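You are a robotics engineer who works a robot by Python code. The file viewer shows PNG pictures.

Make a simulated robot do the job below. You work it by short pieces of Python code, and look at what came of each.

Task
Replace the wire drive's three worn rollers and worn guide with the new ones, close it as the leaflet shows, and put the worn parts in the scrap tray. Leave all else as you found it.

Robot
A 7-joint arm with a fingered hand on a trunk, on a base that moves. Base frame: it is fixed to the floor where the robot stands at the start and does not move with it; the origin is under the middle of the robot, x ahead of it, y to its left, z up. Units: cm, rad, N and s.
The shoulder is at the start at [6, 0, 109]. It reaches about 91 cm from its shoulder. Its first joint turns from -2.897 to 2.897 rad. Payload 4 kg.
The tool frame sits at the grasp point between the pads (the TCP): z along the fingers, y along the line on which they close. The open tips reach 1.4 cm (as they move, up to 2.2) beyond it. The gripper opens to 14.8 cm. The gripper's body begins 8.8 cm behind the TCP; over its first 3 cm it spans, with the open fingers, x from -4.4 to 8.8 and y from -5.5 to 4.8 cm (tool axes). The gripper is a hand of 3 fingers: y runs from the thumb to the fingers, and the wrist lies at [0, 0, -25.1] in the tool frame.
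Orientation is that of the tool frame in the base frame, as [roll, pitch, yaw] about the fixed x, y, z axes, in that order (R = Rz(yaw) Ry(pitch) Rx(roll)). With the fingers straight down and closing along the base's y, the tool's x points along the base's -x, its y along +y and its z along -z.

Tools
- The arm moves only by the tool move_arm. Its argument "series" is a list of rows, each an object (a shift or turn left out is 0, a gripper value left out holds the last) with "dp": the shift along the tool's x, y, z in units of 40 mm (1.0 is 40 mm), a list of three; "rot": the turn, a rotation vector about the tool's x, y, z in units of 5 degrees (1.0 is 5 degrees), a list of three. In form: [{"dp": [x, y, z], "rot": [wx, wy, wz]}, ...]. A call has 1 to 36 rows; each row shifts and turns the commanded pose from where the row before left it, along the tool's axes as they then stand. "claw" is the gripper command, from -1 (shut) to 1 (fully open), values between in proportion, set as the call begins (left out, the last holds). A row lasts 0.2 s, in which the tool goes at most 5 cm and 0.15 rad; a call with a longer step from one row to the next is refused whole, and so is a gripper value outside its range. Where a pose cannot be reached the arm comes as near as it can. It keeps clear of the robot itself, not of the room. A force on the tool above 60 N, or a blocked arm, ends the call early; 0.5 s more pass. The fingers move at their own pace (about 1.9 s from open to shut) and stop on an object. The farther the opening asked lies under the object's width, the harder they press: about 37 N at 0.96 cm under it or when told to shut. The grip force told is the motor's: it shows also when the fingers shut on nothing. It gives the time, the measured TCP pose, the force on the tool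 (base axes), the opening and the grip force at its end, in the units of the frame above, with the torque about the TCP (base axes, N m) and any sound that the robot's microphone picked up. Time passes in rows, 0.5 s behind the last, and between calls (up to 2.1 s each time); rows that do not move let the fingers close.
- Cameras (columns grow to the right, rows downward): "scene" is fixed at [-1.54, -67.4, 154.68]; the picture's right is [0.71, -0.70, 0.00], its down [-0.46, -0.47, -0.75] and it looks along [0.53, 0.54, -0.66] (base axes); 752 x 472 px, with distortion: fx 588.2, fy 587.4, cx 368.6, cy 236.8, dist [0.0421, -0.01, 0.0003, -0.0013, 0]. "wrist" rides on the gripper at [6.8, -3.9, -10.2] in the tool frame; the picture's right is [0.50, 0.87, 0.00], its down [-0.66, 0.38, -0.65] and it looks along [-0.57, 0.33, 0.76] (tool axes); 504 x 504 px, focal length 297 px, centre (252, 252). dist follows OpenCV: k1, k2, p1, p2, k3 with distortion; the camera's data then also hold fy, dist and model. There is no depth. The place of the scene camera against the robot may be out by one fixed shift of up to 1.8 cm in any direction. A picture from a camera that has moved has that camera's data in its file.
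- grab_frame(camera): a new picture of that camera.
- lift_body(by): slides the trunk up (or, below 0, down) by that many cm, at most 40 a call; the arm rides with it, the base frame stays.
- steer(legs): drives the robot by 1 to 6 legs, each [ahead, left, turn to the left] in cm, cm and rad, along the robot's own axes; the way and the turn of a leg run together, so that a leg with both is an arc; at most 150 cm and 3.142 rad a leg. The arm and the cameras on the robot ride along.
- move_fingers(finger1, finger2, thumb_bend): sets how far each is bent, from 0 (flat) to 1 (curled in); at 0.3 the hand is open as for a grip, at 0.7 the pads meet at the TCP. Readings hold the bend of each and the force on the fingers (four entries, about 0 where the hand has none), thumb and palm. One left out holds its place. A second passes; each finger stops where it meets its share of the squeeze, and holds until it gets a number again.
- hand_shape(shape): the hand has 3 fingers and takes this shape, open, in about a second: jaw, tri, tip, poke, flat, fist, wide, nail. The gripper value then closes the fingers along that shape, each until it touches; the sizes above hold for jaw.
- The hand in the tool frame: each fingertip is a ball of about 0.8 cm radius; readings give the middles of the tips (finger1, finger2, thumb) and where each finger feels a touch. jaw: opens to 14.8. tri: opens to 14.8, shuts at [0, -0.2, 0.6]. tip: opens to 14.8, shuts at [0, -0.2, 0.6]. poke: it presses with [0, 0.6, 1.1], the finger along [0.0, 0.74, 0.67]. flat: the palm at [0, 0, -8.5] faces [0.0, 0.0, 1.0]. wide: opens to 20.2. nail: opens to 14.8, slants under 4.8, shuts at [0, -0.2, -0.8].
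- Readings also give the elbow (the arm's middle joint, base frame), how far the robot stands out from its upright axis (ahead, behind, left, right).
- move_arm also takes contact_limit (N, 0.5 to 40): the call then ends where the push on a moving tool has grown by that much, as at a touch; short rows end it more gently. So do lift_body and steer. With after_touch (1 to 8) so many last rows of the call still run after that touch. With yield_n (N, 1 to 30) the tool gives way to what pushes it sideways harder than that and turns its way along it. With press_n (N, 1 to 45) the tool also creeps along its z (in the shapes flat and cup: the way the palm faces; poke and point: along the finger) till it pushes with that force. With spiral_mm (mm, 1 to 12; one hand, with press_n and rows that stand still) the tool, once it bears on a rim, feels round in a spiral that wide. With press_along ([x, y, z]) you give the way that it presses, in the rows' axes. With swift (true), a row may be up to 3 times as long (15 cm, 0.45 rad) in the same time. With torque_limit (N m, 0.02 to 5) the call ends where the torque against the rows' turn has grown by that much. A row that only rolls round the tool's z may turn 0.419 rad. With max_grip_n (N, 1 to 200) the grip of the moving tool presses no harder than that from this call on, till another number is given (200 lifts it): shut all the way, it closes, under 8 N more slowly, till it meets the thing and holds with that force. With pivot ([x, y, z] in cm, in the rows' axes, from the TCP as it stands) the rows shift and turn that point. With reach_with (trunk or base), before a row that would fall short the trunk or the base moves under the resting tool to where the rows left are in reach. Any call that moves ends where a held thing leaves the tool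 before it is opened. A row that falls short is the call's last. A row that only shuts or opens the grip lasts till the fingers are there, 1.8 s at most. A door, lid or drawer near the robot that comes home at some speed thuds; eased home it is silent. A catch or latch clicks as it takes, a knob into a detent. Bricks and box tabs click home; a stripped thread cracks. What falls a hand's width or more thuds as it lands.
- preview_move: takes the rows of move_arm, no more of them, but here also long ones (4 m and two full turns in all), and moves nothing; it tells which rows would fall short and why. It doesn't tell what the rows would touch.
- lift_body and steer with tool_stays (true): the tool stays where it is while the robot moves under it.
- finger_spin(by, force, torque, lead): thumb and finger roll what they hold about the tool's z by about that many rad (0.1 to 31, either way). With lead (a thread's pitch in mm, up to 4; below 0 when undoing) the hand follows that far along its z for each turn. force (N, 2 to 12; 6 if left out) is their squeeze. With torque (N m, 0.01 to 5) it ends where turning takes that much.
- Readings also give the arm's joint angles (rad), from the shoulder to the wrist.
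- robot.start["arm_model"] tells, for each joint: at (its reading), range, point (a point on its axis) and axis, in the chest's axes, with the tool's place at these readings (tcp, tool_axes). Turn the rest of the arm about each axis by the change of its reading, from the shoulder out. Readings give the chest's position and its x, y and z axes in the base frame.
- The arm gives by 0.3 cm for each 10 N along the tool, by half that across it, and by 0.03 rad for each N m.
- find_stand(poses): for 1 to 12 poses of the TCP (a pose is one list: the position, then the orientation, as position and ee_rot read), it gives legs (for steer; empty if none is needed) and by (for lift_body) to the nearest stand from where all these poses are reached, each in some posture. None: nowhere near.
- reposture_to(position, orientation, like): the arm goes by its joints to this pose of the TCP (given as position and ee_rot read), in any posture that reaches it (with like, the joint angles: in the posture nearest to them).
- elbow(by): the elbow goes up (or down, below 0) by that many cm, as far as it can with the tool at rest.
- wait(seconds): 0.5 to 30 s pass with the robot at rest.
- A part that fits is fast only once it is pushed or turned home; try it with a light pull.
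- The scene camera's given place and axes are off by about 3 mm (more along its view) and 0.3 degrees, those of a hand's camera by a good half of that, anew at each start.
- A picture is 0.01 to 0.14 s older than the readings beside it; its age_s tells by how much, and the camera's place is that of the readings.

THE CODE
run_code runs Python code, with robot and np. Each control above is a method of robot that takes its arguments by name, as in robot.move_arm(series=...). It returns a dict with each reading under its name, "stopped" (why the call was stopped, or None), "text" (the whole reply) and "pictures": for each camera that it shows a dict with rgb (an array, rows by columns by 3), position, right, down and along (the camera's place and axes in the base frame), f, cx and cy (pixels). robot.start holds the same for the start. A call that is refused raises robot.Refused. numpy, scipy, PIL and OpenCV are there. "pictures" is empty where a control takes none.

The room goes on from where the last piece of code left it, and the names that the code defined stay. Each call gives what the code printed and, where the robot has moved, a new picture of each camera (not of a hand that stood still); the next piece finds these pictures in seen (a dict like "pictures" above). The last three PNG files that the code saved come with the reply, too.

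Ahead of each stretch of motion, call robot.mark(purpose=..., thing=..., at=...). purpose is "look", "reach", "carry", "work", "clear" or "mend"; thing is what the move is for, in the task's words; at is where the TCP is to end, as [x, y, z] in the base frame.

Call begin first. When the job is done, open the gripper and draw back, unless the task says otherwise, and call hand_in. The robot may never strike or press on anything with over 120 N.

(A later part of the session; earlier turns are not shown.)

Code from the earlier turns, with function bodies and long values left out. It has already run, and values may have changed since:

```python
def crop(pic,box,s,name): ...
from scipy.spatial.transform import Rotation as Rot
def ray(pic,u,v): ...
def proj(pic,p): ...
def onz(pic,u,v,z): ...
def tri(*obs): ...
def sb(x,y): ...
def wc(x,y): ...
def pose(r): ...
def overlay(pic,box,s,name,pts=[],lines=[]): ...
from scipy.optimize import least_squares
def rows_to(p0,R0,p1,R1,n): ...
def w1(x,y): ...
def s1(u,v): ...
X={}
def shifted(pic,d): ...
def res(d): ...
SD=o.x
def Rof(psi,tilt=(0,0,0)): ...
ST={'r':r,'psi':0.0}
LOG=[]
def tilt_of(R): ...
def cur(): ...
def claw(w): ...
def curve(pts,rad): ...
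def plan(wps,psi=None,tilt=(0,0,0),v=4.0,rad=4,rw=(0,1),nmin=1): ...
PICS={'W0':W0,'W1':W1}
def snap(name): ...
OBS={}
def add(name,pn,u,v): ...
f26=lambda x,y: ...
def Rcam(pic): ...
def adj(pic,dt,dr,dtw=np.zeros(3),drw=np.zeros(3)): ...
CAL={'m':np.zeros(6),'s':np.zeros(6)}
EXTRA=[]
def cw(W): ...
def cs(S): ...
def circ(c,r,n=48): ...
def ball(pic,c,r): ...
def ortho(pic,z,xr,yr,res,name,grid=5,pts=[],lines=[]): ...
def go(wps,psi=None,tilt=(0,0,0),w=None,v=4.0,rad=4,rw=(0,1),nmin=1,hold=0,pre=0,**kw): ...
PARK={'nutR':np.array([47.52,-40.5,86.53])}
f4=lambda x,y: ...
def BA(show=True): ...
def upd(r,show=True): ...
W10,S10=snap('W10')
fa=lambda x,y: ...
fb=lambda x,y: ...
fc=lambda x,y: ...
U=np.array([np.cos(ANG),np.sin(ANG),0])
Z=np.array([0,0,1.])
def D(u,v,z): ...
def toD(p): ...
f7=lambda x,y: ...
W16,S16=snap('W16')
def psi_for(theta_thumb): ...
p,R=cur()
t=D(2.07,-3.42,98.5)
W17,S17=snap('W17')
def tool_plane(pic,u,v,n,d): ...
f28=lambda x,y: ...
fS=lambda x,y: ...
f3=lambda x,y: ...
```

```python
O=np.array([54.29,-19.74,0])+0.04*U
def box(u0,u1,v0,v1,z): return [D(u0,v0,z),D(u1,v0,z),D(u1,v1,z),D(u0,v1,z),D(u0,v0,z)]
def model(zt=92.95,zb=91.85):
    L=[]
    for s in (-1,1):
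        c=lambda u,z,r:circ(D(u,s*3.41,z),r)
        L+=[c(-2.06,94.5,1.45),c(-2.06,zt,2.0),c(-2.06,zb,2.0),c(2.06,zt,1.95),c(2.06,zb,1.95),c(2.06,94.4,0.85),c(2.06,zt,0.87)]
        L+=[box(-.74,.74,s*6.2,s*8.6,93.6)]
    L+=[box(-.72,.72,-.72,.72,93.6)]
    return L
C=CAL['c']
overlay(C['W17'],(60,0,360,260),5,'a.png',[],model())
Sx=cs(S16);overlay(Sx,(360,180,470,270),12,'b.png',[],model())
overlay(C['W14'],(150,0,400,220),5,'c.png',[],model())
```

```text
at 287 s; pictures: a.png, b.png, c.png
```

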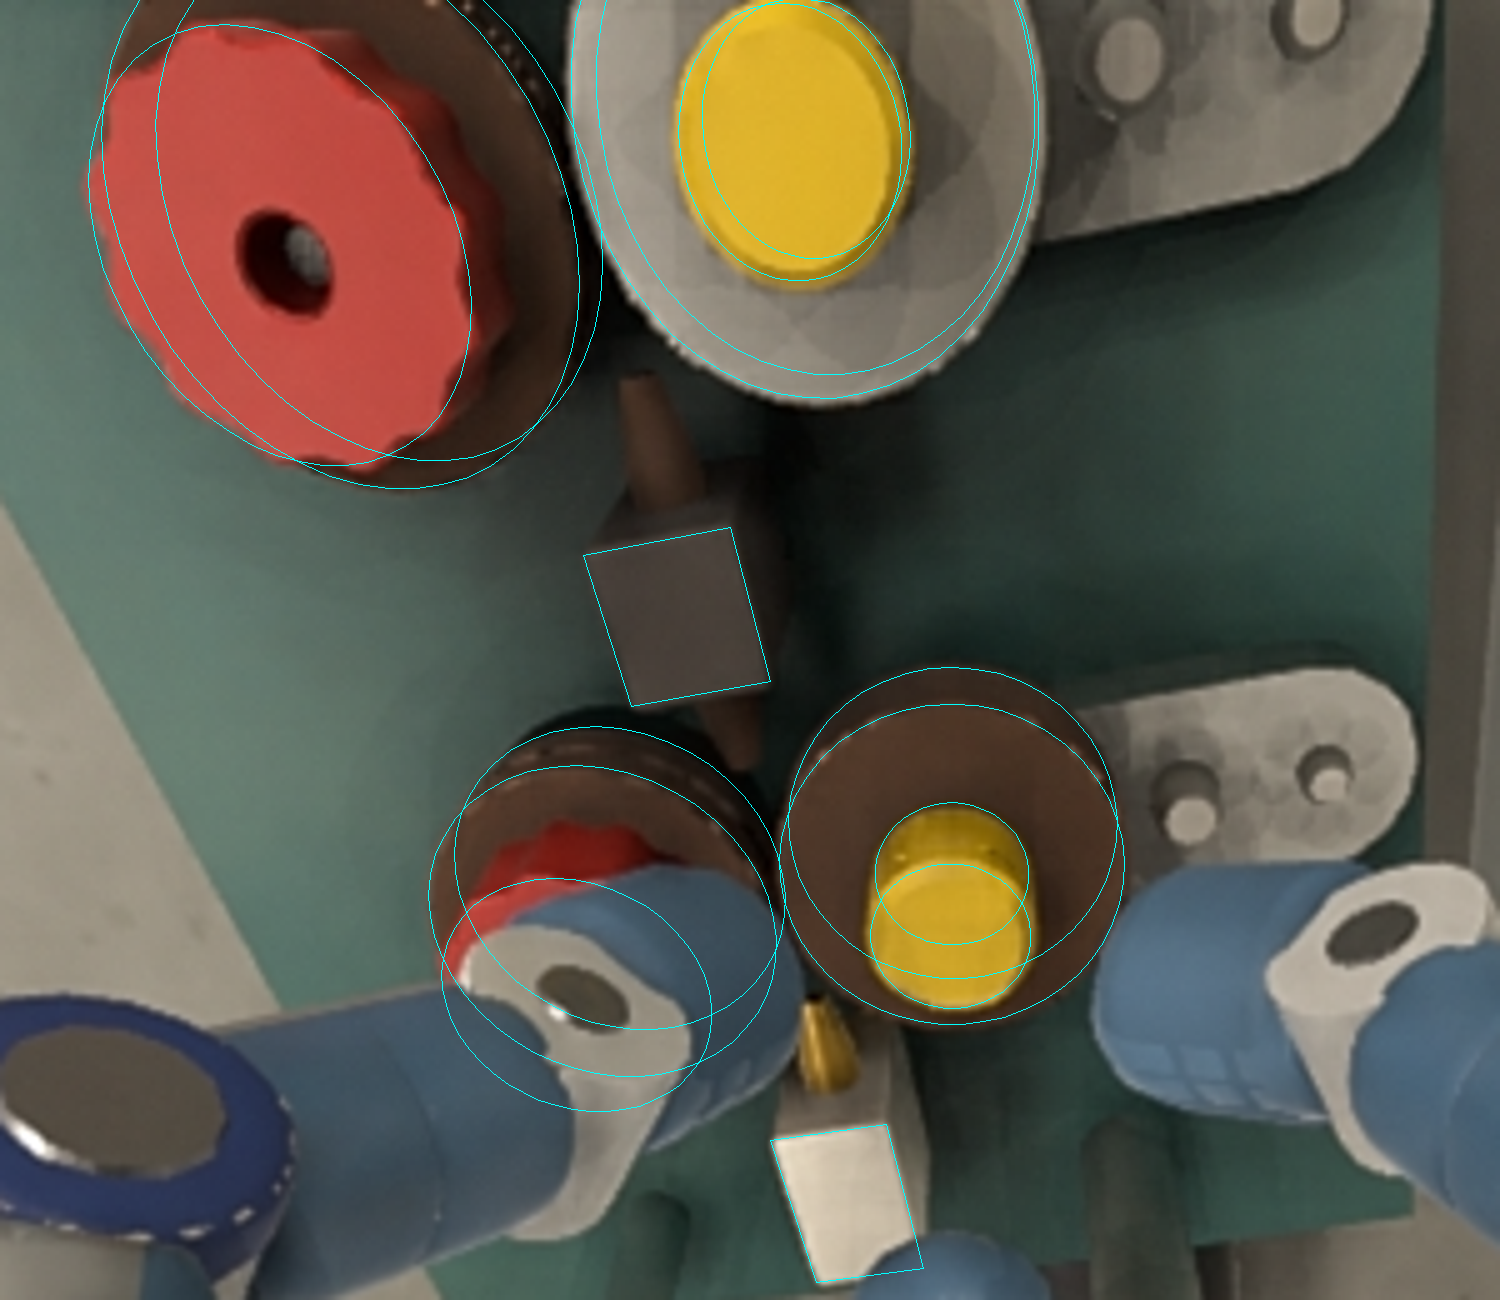

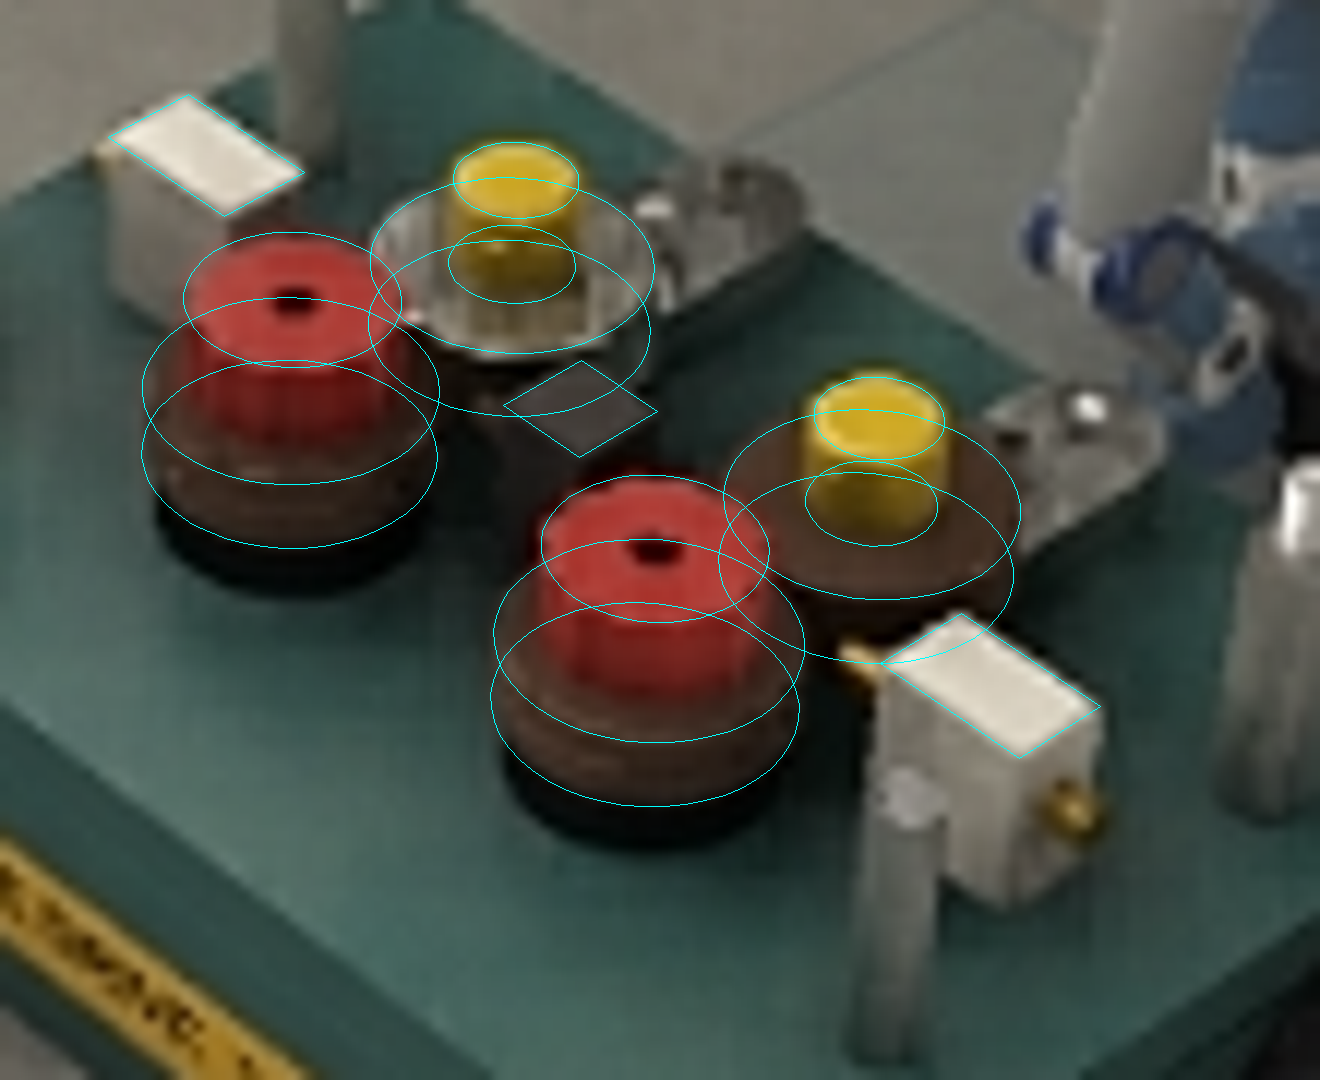

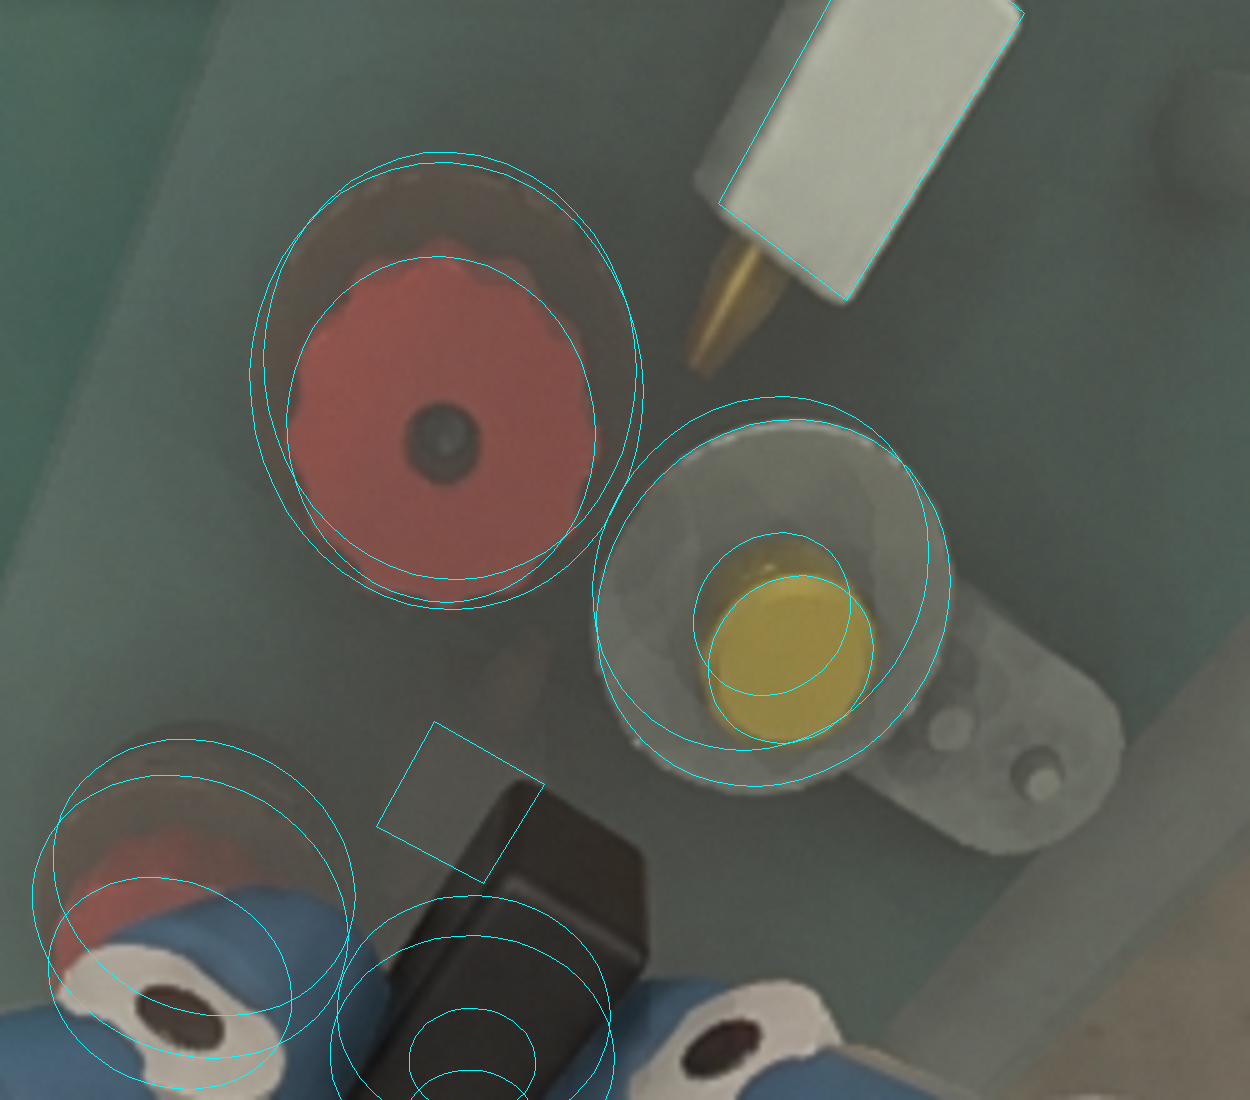

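```python
def sd_cyl(P,c,r,z0,z1):
    a=np.hypot(P[:,0]-c[0],P[:,1]-c[1])-r;b=np.abs(P[:,2]-(z0+z1)/2)-(z1-z0)/2
    return np.hypot(np.maximum(a,0),np.maximum(b,0))+np.minimum(np.maximum(a,b),0)
def sd_box(P,lo,hi):
    q=np.abs(P-(np.array(lo)+hi)/2)-(np.array(hi)-lo)/2
    return np.linalg.norm(np.maximum(q,0),axis=1)+np.minimum(q.max(1),0)
def sd_seg(P,a,b,ra,rb):
    a=np.array(a,float);b=np.array(b,float);t=np.clip((P-a)@(b-a)/((b-a)@(b-a)),0,1)
    return np.linalg.norm(P-a-t[:,None]*(b-a),axis=1)-(ra+(rb-ra)*t)
OB={'deck':lambda P:sd_box(P,[-7.6,-11.1,85],[7.8,11.1,90.85]),
'guide':lambda P:np.minimum(sd_box(P,[-.72,-.72,90],[.72,.72,93.6]),np.minimum(sd_seg(P,[0,.72,92.45],[0,1.75,92.45],.33,.17),sd_seg(P,[0,-.72,92.45],[0,-1.75,92.45],.33,.17)))}
for s,n in ((1,'L'),(-1,'R')):
    OB['knob'+n]=lambda P,s=s:sd_cyl(P,[-2.06,s*3.41],1.5,93,94.5)
    OB['drive'+n]=lambda P,s=s:sd_cyl(P,[-2.06,s*3.41],2.0,91.85,93)
    OB['hub'+n]=lambda P,s=s:np.minimum(sd_cyl(P,[-2.06,s*3.41],1.9,90.85,91.85),sd_cyl(P,[-2.06,s*3.41],1.1,90.85,93))
    OB['press'+n]=lambda P,s=s:sd_cyl(P,[2.06,s*3.41],2.0,91.85,93)
    OB['cap'+n]=lambda P,s=s:sd_cyl(P,[2.06,s*3.41],.9,93,94.4)
    OB['axle'+n]=lambda P,s=s:sd_cyl(P,[2.06,s*3.41],.45,91,94.0)
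    OB['arm'+n]=lambda P,s=s:np.minimum(sd_box(P,[.9,s*3.41-1.15,90],[7.6,s*3.41+1.15,91.75]),np.minimum(sd_cyl(P,[4.83,s*3.41],.32,91,92.5),sd_cyl(P,[6.42,s*3.41],.22,91,92.2)))
    OB['white'+n]=lambda P,s=s:np.minimum(sd_box(P,[-.74,s*7.4-1.2,90],[.74,s*7.4+1.2,93.6]),sd_seg(P,[0,s*6.2,92.45],[0,s*5.05,92.45],.33,.17))
    OB['posts'+n]=lambda P,s=s:np.minimum(np.minimum(sd_cyl(P,[-s*3.6,s*9.18],.65,90,95.1),sd_cyl(P,[s*3.6,s*9.18],.45,90,95.1)),sd_cyl(P,[-s*3.6,s*9.18],.25,90,96.3))
def finger_pts(c,th,r,zt):
    e=np.array([np.cos(np.radians(th)),np.sin(np.radians(th)),0]);b=np.array([c[0],c[1],zt])+r*e
    j=b+1.05*e+1.85*Z;m=b+2.8*e+4.8*Z;t=np.linspace(0,1,7)[:,None]
    return np.r_[b+t*(j-b),j+t*(m-j)],np.r_[np.interp(t[:,0],[0,.25,1],[.85,1.0,1.0]),np.full(7,1.0)]
def clear(c,th,r,zt,skip=(),each=False):
    out=[]
    for k in range(3):
        rr=r[k] if np.ndim(r) else r
        Pn,rad=finger_pts(c,th+120*k,rr,zt)
        out.append(min((round(float((f(Pn)-rad).min()),2),n) for n,f in OB.items() if n not in skip))
    return out if each else min(out)
def scan(name,c,r,zt,skip):
    print(name,[(th,)+clear(c,th,r,zt,skip) for th in range(0,120,10)])
scan('capR',(2.06,-3.41),2.3,93.95,('capR','pressR','axleR'))
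scan('knobR',(-2.06,-3.41),2.6,94.1,('capR','knobR','driveR','pressR'))
scan('knobL',(-2.06,3.41),2.6,94.1,('capR','knobL','driveL','pressL'))
scan('knobL hi',(-2.06,3.41),2.5,94.35,('capR','knobL','driveL','pressL'))
scan('pressR',(2.06,-3.41),3.1,92.75,('capR','knobR','knobL','pressR'))
scan('driveR (no pressR)',(-2.06,-3.41),3.1,92.75,('capR','knobR','knobL','pressR','driveR','hubR'))
scan('driveL',(-2.06,3.41),3.1,92.75,('capR','knobR','knobL','pressR','driveR','driveL','hubL'))
scan('driveL no guide',(-2.06,3.41),3.1,92.75,('capR','knobR','knobL','pressR','driveR','driveL','hubL','guide'))
scan('guide',(0,0),2.3,93.1,('capR','knobR','knobL','pressR','driveR','guide'))
```

```text
capR [(0, -0.09, 'guide'), (10, -0.02, 'whiteR'), (20, 0.2, 'knobR'), (30, -0.24, 'knobR'), (40, -0.63, 'knobR'), (50, -0.9, 'knobR'), (60, -0.93, 'knobR'), (70, -0.9, 'knobR'), (80, -0.63, 'knobR'), (90, -0.24, 'knobR'), (100, 0.2, 'guide'), (110, -0.05, 'guide')]
knobR [(0, 0.02, 'axleR'), (10, 0.13, 'axleR'), (20, 0.43, 'axleR'), (30, 0.57, 'whiteR'), (40, 0.18, 'whiteR'), (50, -0.1, 'whiteR'), (60, -0.18, 'guide'), (70, -0.13, 'guide'), (80, 0.18, 'guide'), (90, 0.58, 'guide'), (100, 0.43, 'axleR'), (110, 0.13, 'axleR')]
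knobL [(0, -0.58, 'capL'), (10, -0.48, 'capL'), (20, -0.15, 'capL'), (30, 0.29, 'capL'), (40, 0.18, 'guide'), (50, -0.13, 'guide'), (60, -0.18, 'guide'), (70, -0.1, 'whiteL'), (80, 0.18, 'whiteL'), (90, 0.29, 'capL'), (100, -0.15, 'capL'), (110, -0.48, 'capL')]
knobL hi [(0, -0.35, 'capL'), (10, -0.24, 'capL'), (20, 0.01, 'capL'), (30, 0.4, 'capL'), (40, 0.35, 'guide'), (50, 0.11, 'guide'), (60, 0.07, 'guide'), (70, 0.14, 'whiteL'), (80, 0.36, 'whiteL'), (90, 0.4, 'capL'), (100, 0.01, 'capL'), (110, -0.24, 'capL')]
pressR [(0, -1.23, 'guide'), (10, -0.95, 'guide'), (20, -0.64, 'guide'), (30, -0.85, 'driveR'), (40, -1.1, 'driveR'), (50, -1.1, 'driveR'), (60, -1.1, 'driveR'), (70, -1.1, 'driveR'), (80, -1.1, 'driveR'), (90, -0.85, 'driveR'), (100, -0.63, 'whiteR'), (110, -0.92, 'whiteR')]
driveR (no pressR) [(0, -1.02, 'axleR'), (10, -0.69, 'axleR'), (20, -0.04, 'axleR'), (30, -0.32, 'guide'), (40, -0.64, 'guide'), (50, -0.95, 'guide'), (60, -1.23, 'guide'), (70, -0.92, 'whiteR'), (80, -0.63, 'whiteR'), (90, -0.32, 'whiteR'), (100, -0.04, 'axleR'), (110, -0.69, 'axleR')]
driveL [(0, -1.42, 'capL'), (10, -1.14, 'capL'), (20, -1.1, 'pressL'), (30, -0.85, 'pressL'), (40, -0.63, 'whiteL'), (50, -0.92, 'whiteL'), (60, -1.23, 'guide'), (70, -0.95, 'guide'), (80, -0.64, 'guide'), (90, -0.85, 'pressL'), (100, -1.1, 'pressL'), (110, -1.14, 'capL')]
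driveL no guide [(0, -1.42, 'capL'), (10, -1.14, 'capL'), (20, -1.1, 'pressL'), (30, -0.85, 'pressL'), (40, -0.63, 'whiteL'), (50, -0.92, 'whiteL'), (60, -1.2, 'whiteL'), (70, -0.89, 'whiteL'), (80, -0.31, 'whiteL'), (90, -0.85, 'pressL'), (100, -1.1, 'pressL'), (110, -1.14, 'capL')]
guide [(0, -0.75, 'driveL'), (10, -0.75, 'driveL'), (20, -0.75, 'driveL'), (30, -0.57, 'driveL'), (40, -0.75, 'pressL'), (50, -0.78, 'capL'), (60, -0.91, 'capL'), (70, -0.75, 'pressL'), (80, -0.75, 'pressL'), (90, -0.5, 'driveL'), (100, -0.75, 'driveL'), (110, -0.75, 'driveL')]
at 287 s; pictures: none, as the robot has not moved
```

```python
AM=robot.start['arm_model']
def fk(r):
    q=np.array(r['joint angles'])-AM['at'];Rr=np.eye(3);t=np.zeros(3)
    for i in range(7):
        a=np.array(AM['axis'][i]);a=a/np.linalg.norm(a);pt=np.array(AM['point'][i]);Ri=Rot.from_rotvec(a*q[i]).as_matrix()
        t=t+Rr@(pt-Ri@pt);Rr=Rr@Ri
    return Rr@np.array(AM['tcp'])+t,Rr@np.array(AM['tool_axes']).T
for r in LOG:
    p,R=pose(r);pf,Rf=fk(r)
    print(r['t'],np.array(r['chest position']),(p-pf-[13.5,-5.05,108.97]).round(2),np.degrees(Rot.from_matrix(R@Rf.T).as_rotvec()).round(2),r['trunk travel left (down, up)'])
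for n,d in CAL['d'].items(): print(n,PICS[n]['tcp'][0],d[:3].round(2),np.degrees(d[3:]).round(2))
```

```text
1.8 [ 13.6   -5.07 108.99] [ 0.15 -0.16  0.04] [-0.03 -0.01 -0.03] [-52.5, 6.5]
2.7 [ 13.55  -5.06 108.93] [-0.   -0.21 -0.06] [-0.03 -0.01 -0.03] [-52.5, 6.5]
6.4 [ 13.56  -5.06 108.95] [ 0.04  0.01 -0.07] [ 0.03 -0.04  0.02] [-52.5, 6.5]
7.7 [ 13.47  -5.04 108.98] [-0.02  0.09  0.09] [-0.05 -0.   -0.22] [-52.5, 6.5]
10.8 [ 13.6   -5.   108.99] [ 0.11 -0.02 -0.08] [0.01 0.11 0.11] [-52.5, 6.5]
11.8 [ 13.61  -5.   108.99] [ 0.12 -0.03 -0.08] [0.01 0.11 0.11] [-52.5, 6.5]
13.1 [ 13.61  -5.01 108.99] [ 0.02 -0.07  0.04] [-0.14  0.07 -0.08] [-52.5, 6.5]
48.9 [ 13.61  -5.   108.99] [ 0.13 -0.13 -0.05] [-0.04  0.02 -0.01] [-52.5, 6.5]
122.0 [ 13.6   -5.   108.99] [0.15 0.09 0.01] [ 0.1   0.06 -0.07] [-52.5, 6.5]
139.3 [ 13.5   -5.1  109.14] [ 0.19 -0.03  0.01] [-0.04  0.05  0.01] [-52.5, 6.5]
143.3 [ 13.5   -5.1  109.12] [ 0.05 -0.11  0.18] [-0.02  0.03  0.03] [-52.5, 6.5]
145.4 [ 13.49  -5.1  109.12] [0.1  0.06 0.08] [-0.02 -0.01  0.06] [-52.6, 6.4]
151.2 [ 13.5   -5.09 109.12] [0.09 0.01 0.  ] [-0.   -0.09  0.1 ] [-52.6, 6.4]
153.0 [ 13.5   -5.09 109.12] [ 0.13 -0.07  0.07] [-0.04 -0.08 -0.04] [-52.6, 6.4]
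218.3 [ 13.57  -5.08 108.79] [ 0.15 -0.03 -0.2 ] [ 0.08  0.07 -0.04] [-52.4, 6.6]
218.3 [ 13.57  -5.08 108.79] [ 0.15 -0.03 -0.2 ] [ 0.08  0.07 -0.04] [-52.4, 6.6]
261.2 [ 13.57  -5.09 108.75] [ 0.05  0.05 -0.1 ] [-0.04  0.06 -0.12] [-52.3, 6.7]
265.3 [ 13.55  -5.06 108.84] [ 0.1  -0.11 -0.27] [-0.11 -0.02  0.06] [-52.3, 6.7]
266.9 [ 13.55  -5.07 108.83] [ 0.01 -0.07 -0.24] [-0.03 -0.04  0.04] [-52.3, 6.7]
271.7 [ 13.55  -5.08 108.85] [ 0.04  0.09 -0.27] [ 0.   0.1 -0. ] [-52.3, 6.7]
274.1 [ 13.56  -5.08 108.85] [-0.   -0.04 -0.24] [-0.02  0.09  0.04] [-52.3, 6.7]
275.8 [ 13.56  -5.07 108.85] [ 0.01 -0.02 -0.22] [-0.02  0.09  0.04] [-52.3, 6.7]
277.0 [ 13.55  -5.06 108.85] [ 0.04 -0.02 -0.2 ] [-0.05 -0.01  0.02] [-52.3, 6.7]
278.6 [ 13.55  -5.06 108.85] [-0.   -0.16 -0.25] [ 0.07  0.03 -0.02] [-52.3, 6.7]
281.2 [ 13.57  -5.08 108.85] [ 0.12 -0.03 -0.32] [-0.09  0.09  0.01] [-52.3, 6.7]
283.2 [ 13.56  -5.07 108.85] [ 0.    0.02 -0.29] [-0.08  0.09 -0.06] [-52.3, 6.7]
287.0 [ 13.55  -5.07 108.83] [ 0.02 -0.11 -0.18] [ 0.02 -0.06  0.07] [-52.3, 6.7]
W0 [ 32.05 -23.18 113.61] [-0.02  0.    0.04] [ 0.07 -0.11 -0.04]
W1 [ 45.69 -28.39 113.63] [0.02 0.02 0.05] [ 0.01 -0.14 -0.02]
W14 [ 54.83 -20.03 100.02] [ 0.05 -0.13 -0.09] [-0.05  0.05  0.06]
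W17 [ 56.07 -23.4   98.39] [-0.06  0.1   0.01] [0.06 0.03 0.14]
W2 [ 57.35 -29.1  101.47] [ 0.02  0.02 -0.03] [ 0.02 -0.03 -0.02]
W5 [ 57.41 -29.05  97.66] [-0.03 -0.    0.  ] [-0.05  0.02 -0.03]
W8 [ 51.15 -10.34 100.6 ] [ 0.06 -0.01 -0.08] [ 0.    0.02 -0.04]
W9 [ 51.18 -10.39  97.48] [-0.04 -0.01  0.08] [-0.   -0.01  0.02]
at 287 s; pictures: none, as the robot has not moved
```

```python
t=D(2.06,-3.41,94.58)-CAL['d']['W17'][:3];print(t,cur()[0])
robot.mark(purpose='reach',thing='yellow cap over the worn pressure roller',at=t.tolist())
r=go([[t[0],t[1],96.5],t],psi=psi_for(140),v=1.0,rad=1,contact_limit=3)
W18,S18=snap('W18')
overlay(cw(W18),(130,120,380,370),4,'a.png',[],[circ(D(2.06,-3.41,94.4),.85),circ(D(2.06,-3.41,93),2)])
if r['stopped'] is None:
    upd(robot.move_arm(series=[{'dp':[0,0,0]}]*6,claw=-1,max_grip_n=15))
```

```text
[ 56.2606862  -23.36063341  94.56559129] [ 56.07 -23.4   98.39]
t 289.1 p [56.4, -23.34, 94.61] psi 132.8 tilt [0.1 0.1] F [-0.7, 0.8, -1.1] M [0.0, -0.03, -0.04] w 2.96 gf 0.1 ff [0.0, 0.0, 0.0, 0.0, 0.0, 0.0] 
  tips [[1.97, 1.16, 0.64], [-2.0, 1.16, 0.62], [-0.01, -2.3, 0.67]] bend [0.62, 0.62, 0.62] J [0.864, 0.387, 0.482, 1.97, -0.234, 0.841, 0.494] stop None ["joints allow a turn about the tool's z of: [3.665, -4.189]"]
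t 290.7 p [56.38, -23.36, 94.62] psi 132.9 tilt [0.1 0.1] F [-0.1, -0.6, 0.1] M [-0.01, 0.01, -0.01] w 1.95 gf 10.8 ff [10.7, 9.6, 0.1, 0.1, 9.9, 0.1] 
  tips [[1.72, 0.98, 0.69], [-1.69, 1.06, 0.72], [0.03, -2.04, 0.68]] bend [0.64, 0.63, 0.65] J [0.864, 0.387, 0.482, 1.97, -0.234, 0.841, 0.494] stop None ['mean force: [-0.51, -0.34, 0.53]', 'touch: [[1.77, 0.47, 1.62], [-1.56, 1.12, 1.52], [-0.46, -2.09, 1.51]]', "joints allow a turn about the tool's z of: [3.665, -4.189]"]
at 291 s; pictures: scene, wrist, a.png
```

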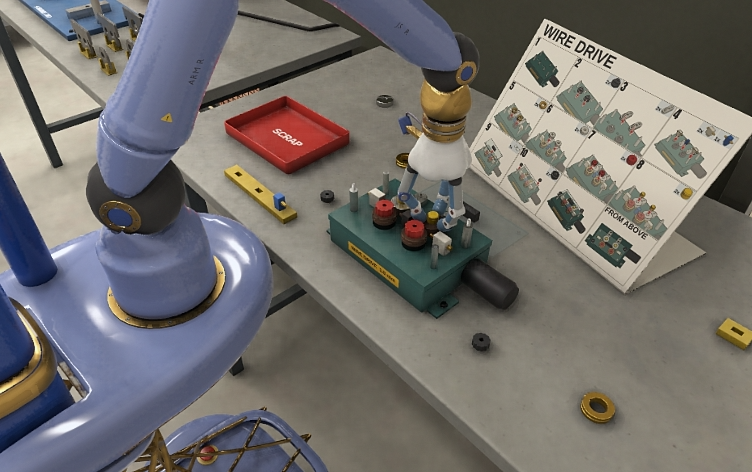

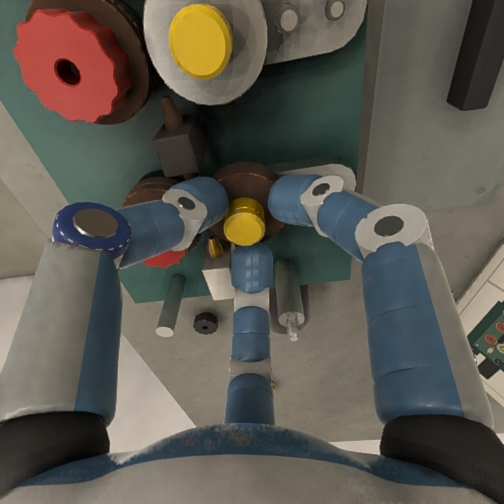

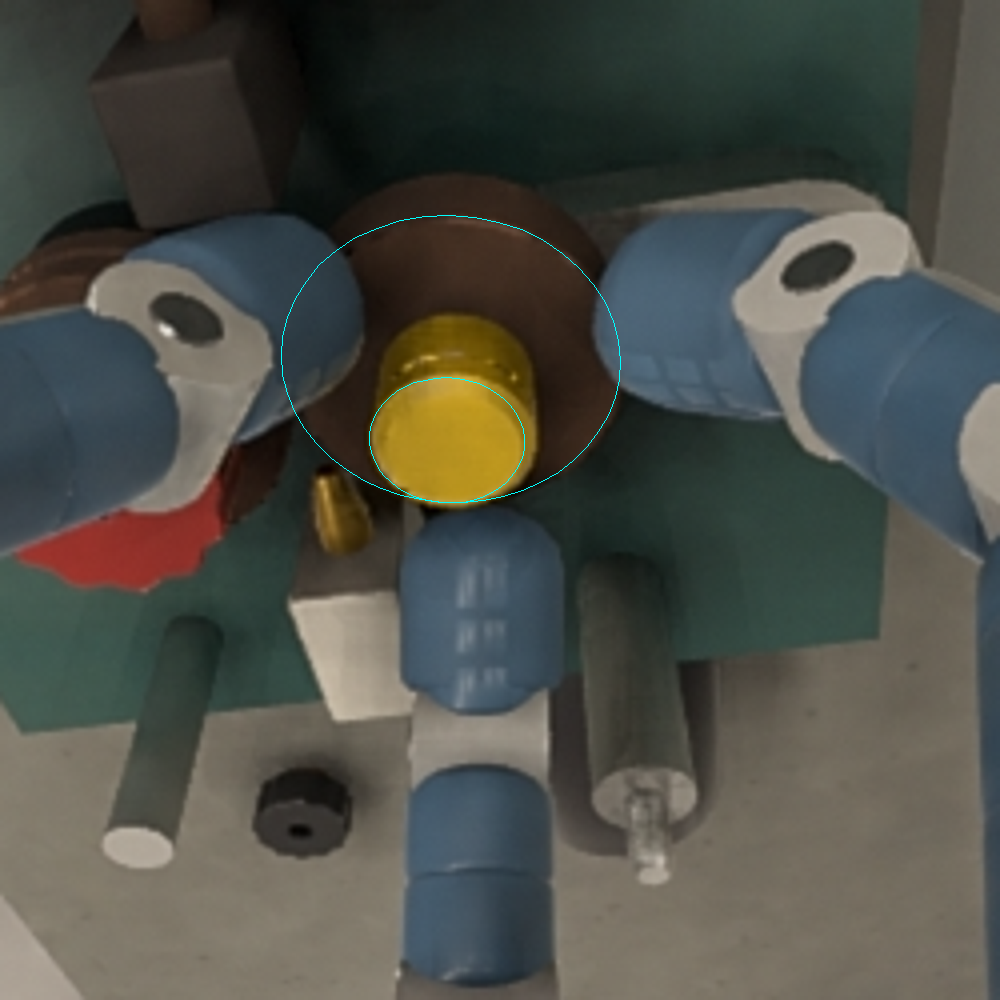

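```python
def loc(pic,feats,show=True):
    """feats: list of (3d point,(u,v)); returns corrected camera and the shift to add to readings"""
    q=cw(pic);t=pic['tcp'][0]
    cam=lambda x:adj(q,np.zeros(3),np.zeros(3),x[:3]+np.cross(x[3:],q['position']-t),x[3:])
    f=lambda x:np.r_[x/np.array([.12]*3+[.003]*3),np.concatenate([(proj(cam(x),P_)-uv)/0.6 for P_,uv in feats])]
    o=least_squares(f,np.zeros(6),loss='soft_l1',f_scale=2,x_scale='jac')
    if show: print('loc',o.x[:3].round(2),np.degrees(o.x[3:]).round(2),'res',(o.fun[6:]*.6).round(1))
    return cam(o.x),o.x[:3]
c18,d18=loc(W18,[(X['postNR'],f4(138,847)),(X['cNR'],f4(22,733)),(X['cFR'],f4(879,638)),(X['gNL'],f4(90,77)),(X['gFL'],f4(230,58)),(X['wRNi'],f4(289,601)),(X['wRNo'],f4(335,721)),(D(2.06,-3.41,94.4),f4(452,440)),(D(3.58,-9.18,95.08),f4(644,798)),(D(-2.06,3.41,94.5),(67.5,71))])
p,R=cur();print(toD(W18['tcp'][0]+d18))
overlay(c18,(130,120,380,370),4,'a.png',[],model())
W19,S19=snap('W19');overlay(cs(S19),(395,185,475,255),12,'b.png',[],[circ(D(2.06,-3.41,93),2)])
```

```text
loc [-0.07 -0.03  0.01] [ 0.35  0.01 -0.15] res [-0.3 -0.5 -0.3 -0.2  0.2 -0.3 -0.2  1.6  1.8  1.9  0.2 -0.6 -0.3  0.1
  0.3 -0.1 -0.1 -0.4 -0.6 -0.7]
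[ 2.19252249 -3.51038938 94.62013136]
at 291 s; pictures: a.png, b.png
```

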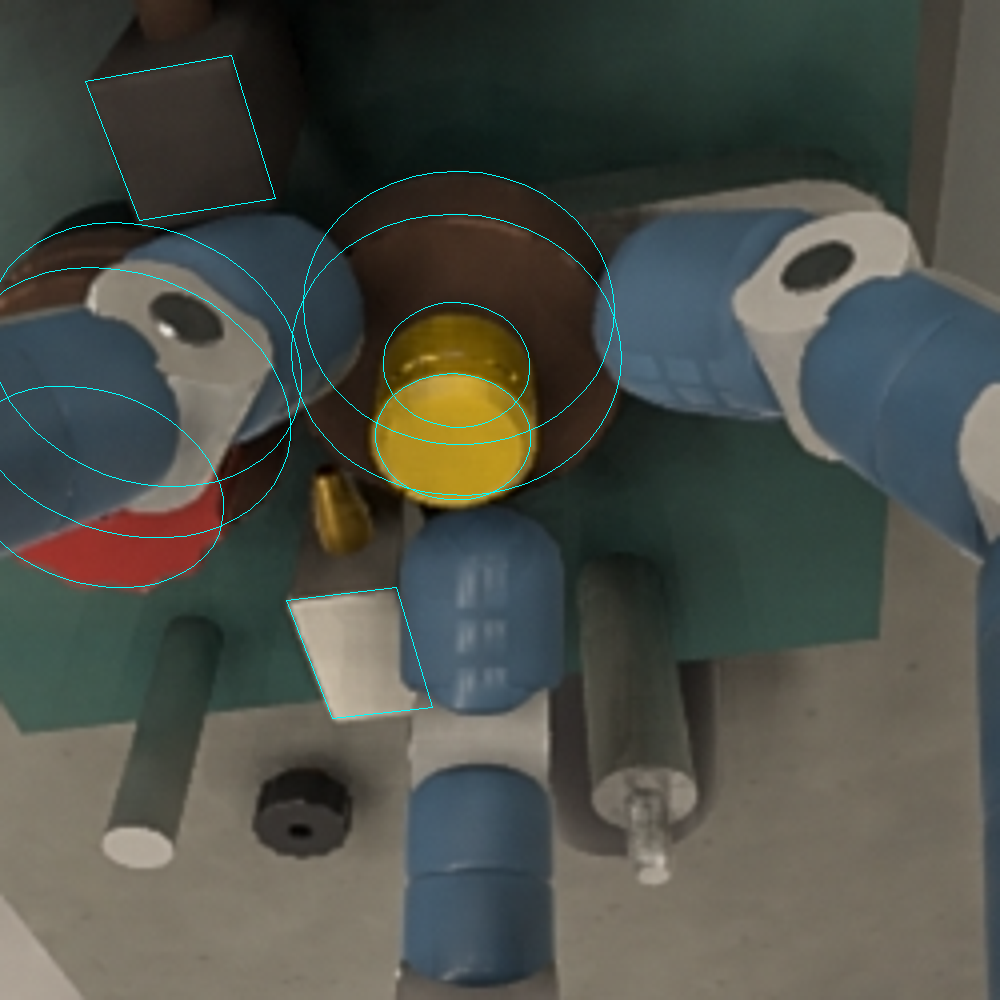

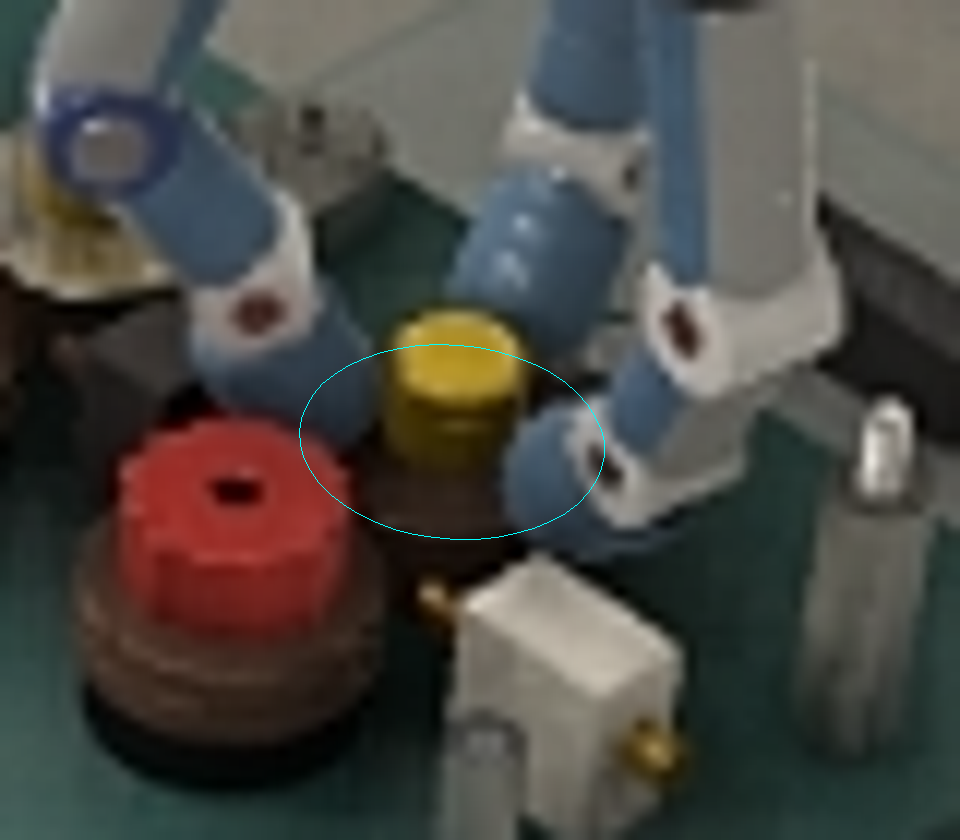

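```python
g=robot.grab_frame(camera='wrist');print({k:g[k] for k in g if k not in('pictures','text')});print(ST['r']['position'],g['pictures']['wrist']['position'])
for n,W in PICS.items():
    if 'tcp' in W:
        p,R=W['tcp'];print(n,(R.T@(W['position']-p)).round(2),np.degrees(Rot.from_matrix(R.T@Rcam(W)).as_rotvec()).round(2))
```

```text
{'stopped': None, 'taken': ''}
[56.38, -23.36, 94.62] [ 58.23 -15.68 104.86]
W0 [  6.67  -3.92 -10.21] [-36.93 -21.28  57.29]
W1 [  6.72  -3.77 -10.06] [-36.96 -21.31  57.3 ]
W2 [  6.79  -3.85 -10.25] [-36.96 -21.5   57.38]
W3 [  6.9   -3.76 -10.22] [-36.91 -21.32  57.42]
W4 [  6.73  -3.95 -10.12] [-36.87 -21.39  57.17]
W5 [  6.73  -3.95 -10.12] [-36.87 -21.39  57.17]
W6 [  6.72  -3.81 -10.19] [-36.87 -21.29  57.36]
W7 [  6.77  -4.03 -10.17] [-36.93 -21.41  57.55]
W8 [  6.77  -3.98 -10.2 ] [-37.04 -21.47  57.27]
W9 [  6.78  -3.95 -10.21] [-36.81 -21.28  57.43]
W10 [  6.93  -3.97 -10.05] [-36.95 -21.29  57.17]
W11 [  6.55  -3.82 -10.21] [-36.88 -21.33  57.43]
W12 [  6.63  -3.75 -10.19] [-37.08 -21.24  57.38]
W13 [  6.89  -3.79 -10.18] [-36.98 -21.27  57.29]
W14 [  7.02  -3.84 -10.2 ] [-36.88 -21.49  57.46]
W15 [  6.88  -3.92 -10.25] [-37.03 -21.3   57.42]
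W16 [  6.68  -3.77 -10.2 ] [-36.97 -21.3   57.37]
W17 [  6.91  -3.81 -10.12] [-37.03 -21.39  57.41]
W18 [  6.89  -3.89 -10.23] [-36.95 -21.28  57.37]
W19 [  6.89  -3.9  -10.23] [-36.99 -21.24  57.28]
at 291 s; pictures: none, as the robot has not moved
```

```python
ms=[];rs=[]
for n,W in PICS.items():
    if 'tcp' in W:
        p,R=W['tcp'];ms.append(R.T@(W['position']-p));rs.append(R.T@Rcam(W))
MM=np.mean(ms,0);RM=Rot.from_matrix(np.array(rs)).mean().as_matrix()
FB=np.mean([np.array(r['position'])-fk(r)[0]-r['chest position'] for r in LOG],0);print(MM,FB)
EXTRA[:]=[lambda x,c,P_:(x[0]+13*x[4]-0.13)/0.015]
BA(False)
def cam2tcp(c):  # from a corrected camera
    Rn=Rcam(c)@Rot.from_rotvec(CAL['m'][3:]).as_matrix().T;pn=c['position']-Rn@CAL['m'][:3]
    R=Rn@RM.T;return pn-R@MM,R
def cur(): return ST['p'].copy(),ST['R'].copy()
_upd2=upd
def upd(r,show=True,pred=None):
    _upd2(r,show);p,R=pose(r);pf=fk(r)[0]+r['chest position']+FB
    e=[p,p,pf];w=3
    if pred is not None and r['stopped'] is None and np.linalg.norm(r['force'])<2.5 and np.linalg.norm(pred-p)<0.4: e+=[pred,pred]
    ST['p']=np.mean(e,0);ST['R']=R;ST['n']=len(e);return r
def snap(name):
    W=robot.grab_frame(camera='wrist')['pictures']['wrist'];pc,Rc=cam2tcp(cw(W))
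    if ST['n']<7: ST['p']=(ST['p']*ST['n']+2*pc)/(ST['n']+2);ST['n']=7
    W['tcp']=cur();PICS[name]=W
    S=shifted(robot.grab_frame(camera='scene')['pictures']['scene'],SD);PICS['S'+name]=S
    return W,S
def fix(pic,feats):
    c,d=loc(pic,feats);p,R=cam2tcp(c);print('tcp in drive',toD(p).round(2),'was',toD(ST['p']).round(2));ST['p']=p;ST['n']=9;return c
def go(wps,psi=None,tilt=(0,0,0),w=None,v=4.0,rad=4,rw=(0,1),nmin=1,hold=0,pre=0,show=True,**kw):
    if np.ndim(wps[0])==0: wps=[wps]
    rows,psi=plan(wps,psi,tilt,v,rad,rw,nmin);rows=[{'dp':[0,0,0]}]*pre+rows+[{'dp':[0,0,0]}]*hold
    if w is not None: kw['claw']=claw(w)
    assert len(rows)<=36,len(rows)
    r=upd(robot.move_arm(series=rows,**kw),show,np.array(wps[-1],float));print('  in drive',toD(ST['p']).round(2));return r
def still(n=1,**kw): return upd(robot.move_arm(series=[{'dp':[0,0,0]}]*n,**kw),True,ST['p'])
upd(ST['r'],False)
c18=fix(W18,[(X['postNR'],f4(138,847)),(X['cNR'],f4(22,733)),(X['cFR'],f4(879,638)),(X['gNL'],f4(90,77)),(X['wRNi'],f4(289,601)),(X['wRNo'],f4(335,721)),(D(2.06,-3.41,94.4),f4(454,441)),(D(3.58,-9.18,95.08),f4(644,798)),(D(-2.06,3.41,94.5),(67.5,71))])
t=D(2.06,-3.41,94.9)
robot.mark(purpose='mend',thing='grip the yellow cap above the roller',at=t.tolist())
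go(t,psi=psi_for(140),w=2.6,pre=1,v=0.5)
still(6,claw=-1,max_grip_n=15)
W19,S19=snap('W19')
overlay(cw(W19),(130,120,380,370),4,'a.png')
```

```text
[  6.79118371  -3.87127771 -10.17955303] [ 0.01706757 -0.028942   -0.07353832]
mount [ 0.1375  0.0549  0.0545 -0.0028 -0.0002 -0.0022] scene [-0.1317 -0.4972 -0.0707 -0.0022  0.0005  0.0018]
loc [-0.05 -0.02 -0.01] [ 0.18  0.   -0.06] res [-0.1 -0.4 -0.4 -0.3  0.1 -0.2  0.1  2.   0.3 -0.3 -0.2  0.2  0.3  0.2
  0.1 -0.2 -0.2 -0.3]
tcp in drive [ 2.27 -3.41 94.65] was [ 2.25 -3.49 94.65]
t 292.0 p [56.26, -23.25, 94.95] psi 132.8 tilt [0.1 0.1] F [-0.1, 0.5, -0.3] M [-0.02, 0.0, 0.01] w 2.65 gf 0.0 ff [0.0, 0.0, 0.1, 0.0, 0.0, 0.0] 
  tips [[1.76, 1.14, 0.57], [-1.82, 1.04, 0.6], [0.02, -2.07, 0.57]] bend [0.63, 0.63, 0.63] J [0.867, 0.377, 0.483, 1.974, -0.229, 0.846, 0.489] stop None ["joints allow a turn about the tool's z of: [2.793, -4.189]"]
  in drive [ 2.09 -3.41 94.94]
t 293.8 p [56.21, -23.26, 94.93] psi 132.8 tilt [0.1 0.1] F [-1.6, 0.6, 0.3] M [0.0, -0.01, 0.0] w 1.31 gf 10.6 ff [8.3, 9.7, 0.0, 0.0, 10.3, 0.0] 
  tips [[1.27, 0.8, 0.57], [-1.25, 0.72, 0.57], [0.0, -1.45, 0.61]] bend [0.67, 0.67, 0.66] J [0.867, 0.377, 0.483, 1.974, -0.229, 0.846, 0.489] stop None ['mean force: [-0.7, -0.33, 0.02]', 'touch: [[0.81, 0.4, 0.42], [-0.66, 0.48, 0.61], [0.02, -0.94, 0.59]]', "joints allow a turn about the tool's z of: [2.793, -4.189]"]
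at 294 s; pictures: scene, wrist, a.png
```

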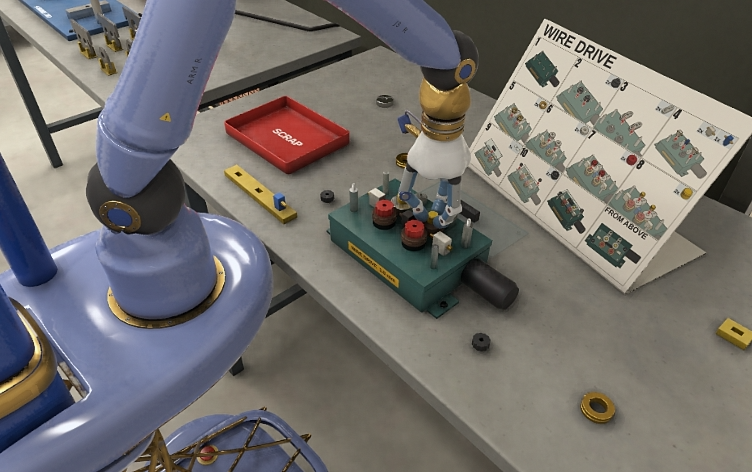

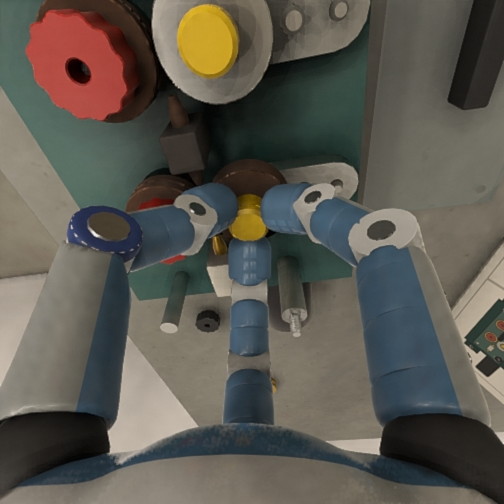

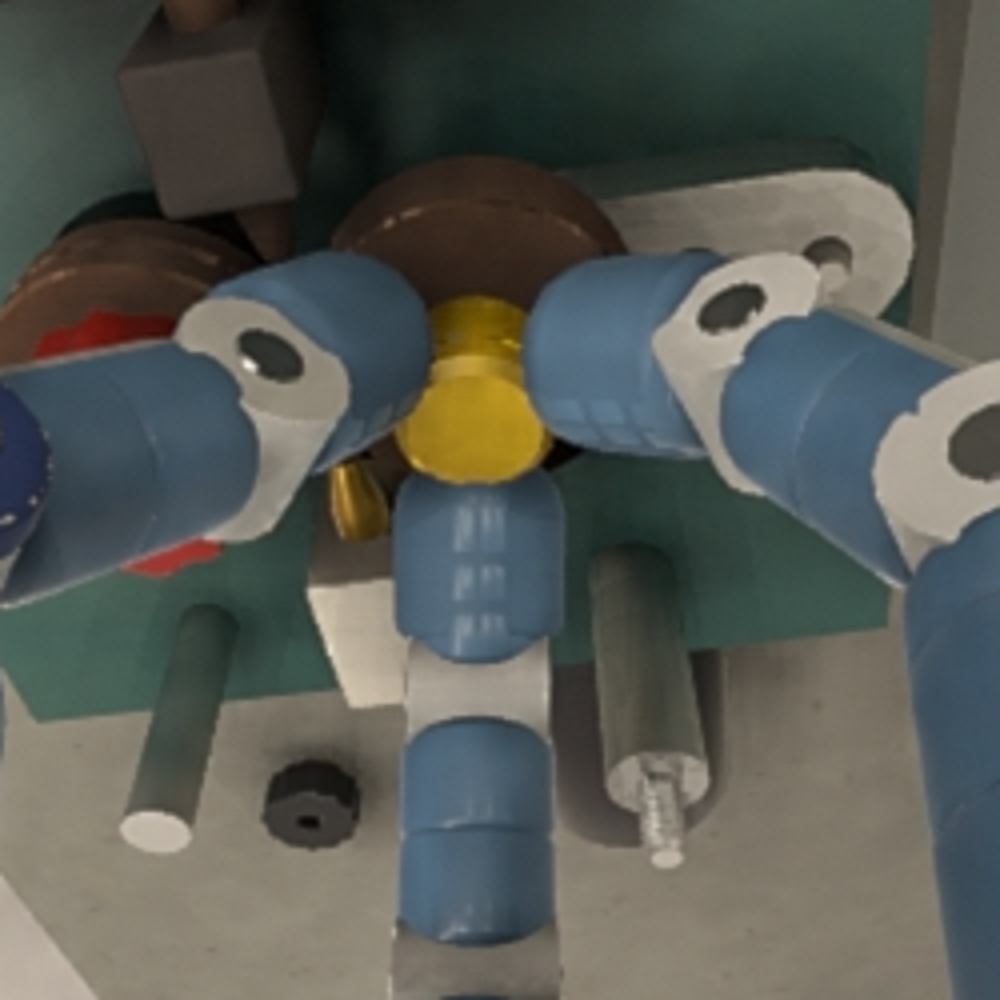

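```python
p,R=cur()
robot.mark(purpose='work',thing='pull the yellow cap off its axle',at=(p+2.2*Z).tolist())
go(p+2.2*Z,v=0.3,contact_limit=15)
W20,S20=snap('W20')
overlay(cw(W20),(130,120,380,370),4,'a.png')
crop(S20,(395,175,475,255),12,'b.png')
```

```text
t 296.1 p [56.2, -23.24, 97.28] psi 133.2 tilt [-0.2 -0.2] F [1.1, -0.4, -1.8] M [-0.02, 0.0, 0.03] w 1.37 gf 14.8 ff [13.0, 13.3, 0.0, 0.0, 14.9, 0.0] 
  tips [[1.17, 0.74, 0.44], [-1.04, 0.75, 0.6], [-0.08, -1.33, 0.52]] bend [0.67, 0.67, 0.66] J [0.876, 0.33, 0.49, 1.955, -0.199, 0.897, 0.471] stop None ['touch: [[0.74, 0.47, 0.46], [-0.69, 0.37, 0.6], [0.0, -0.89, 0.61]]', "joints allow a turn about the tool's z of: [2.793, -4.189]"]
  in drive [ 2.07 -3.42 97.22]
at 296 s; pictures: scene, wrist, a.png, b.png
```

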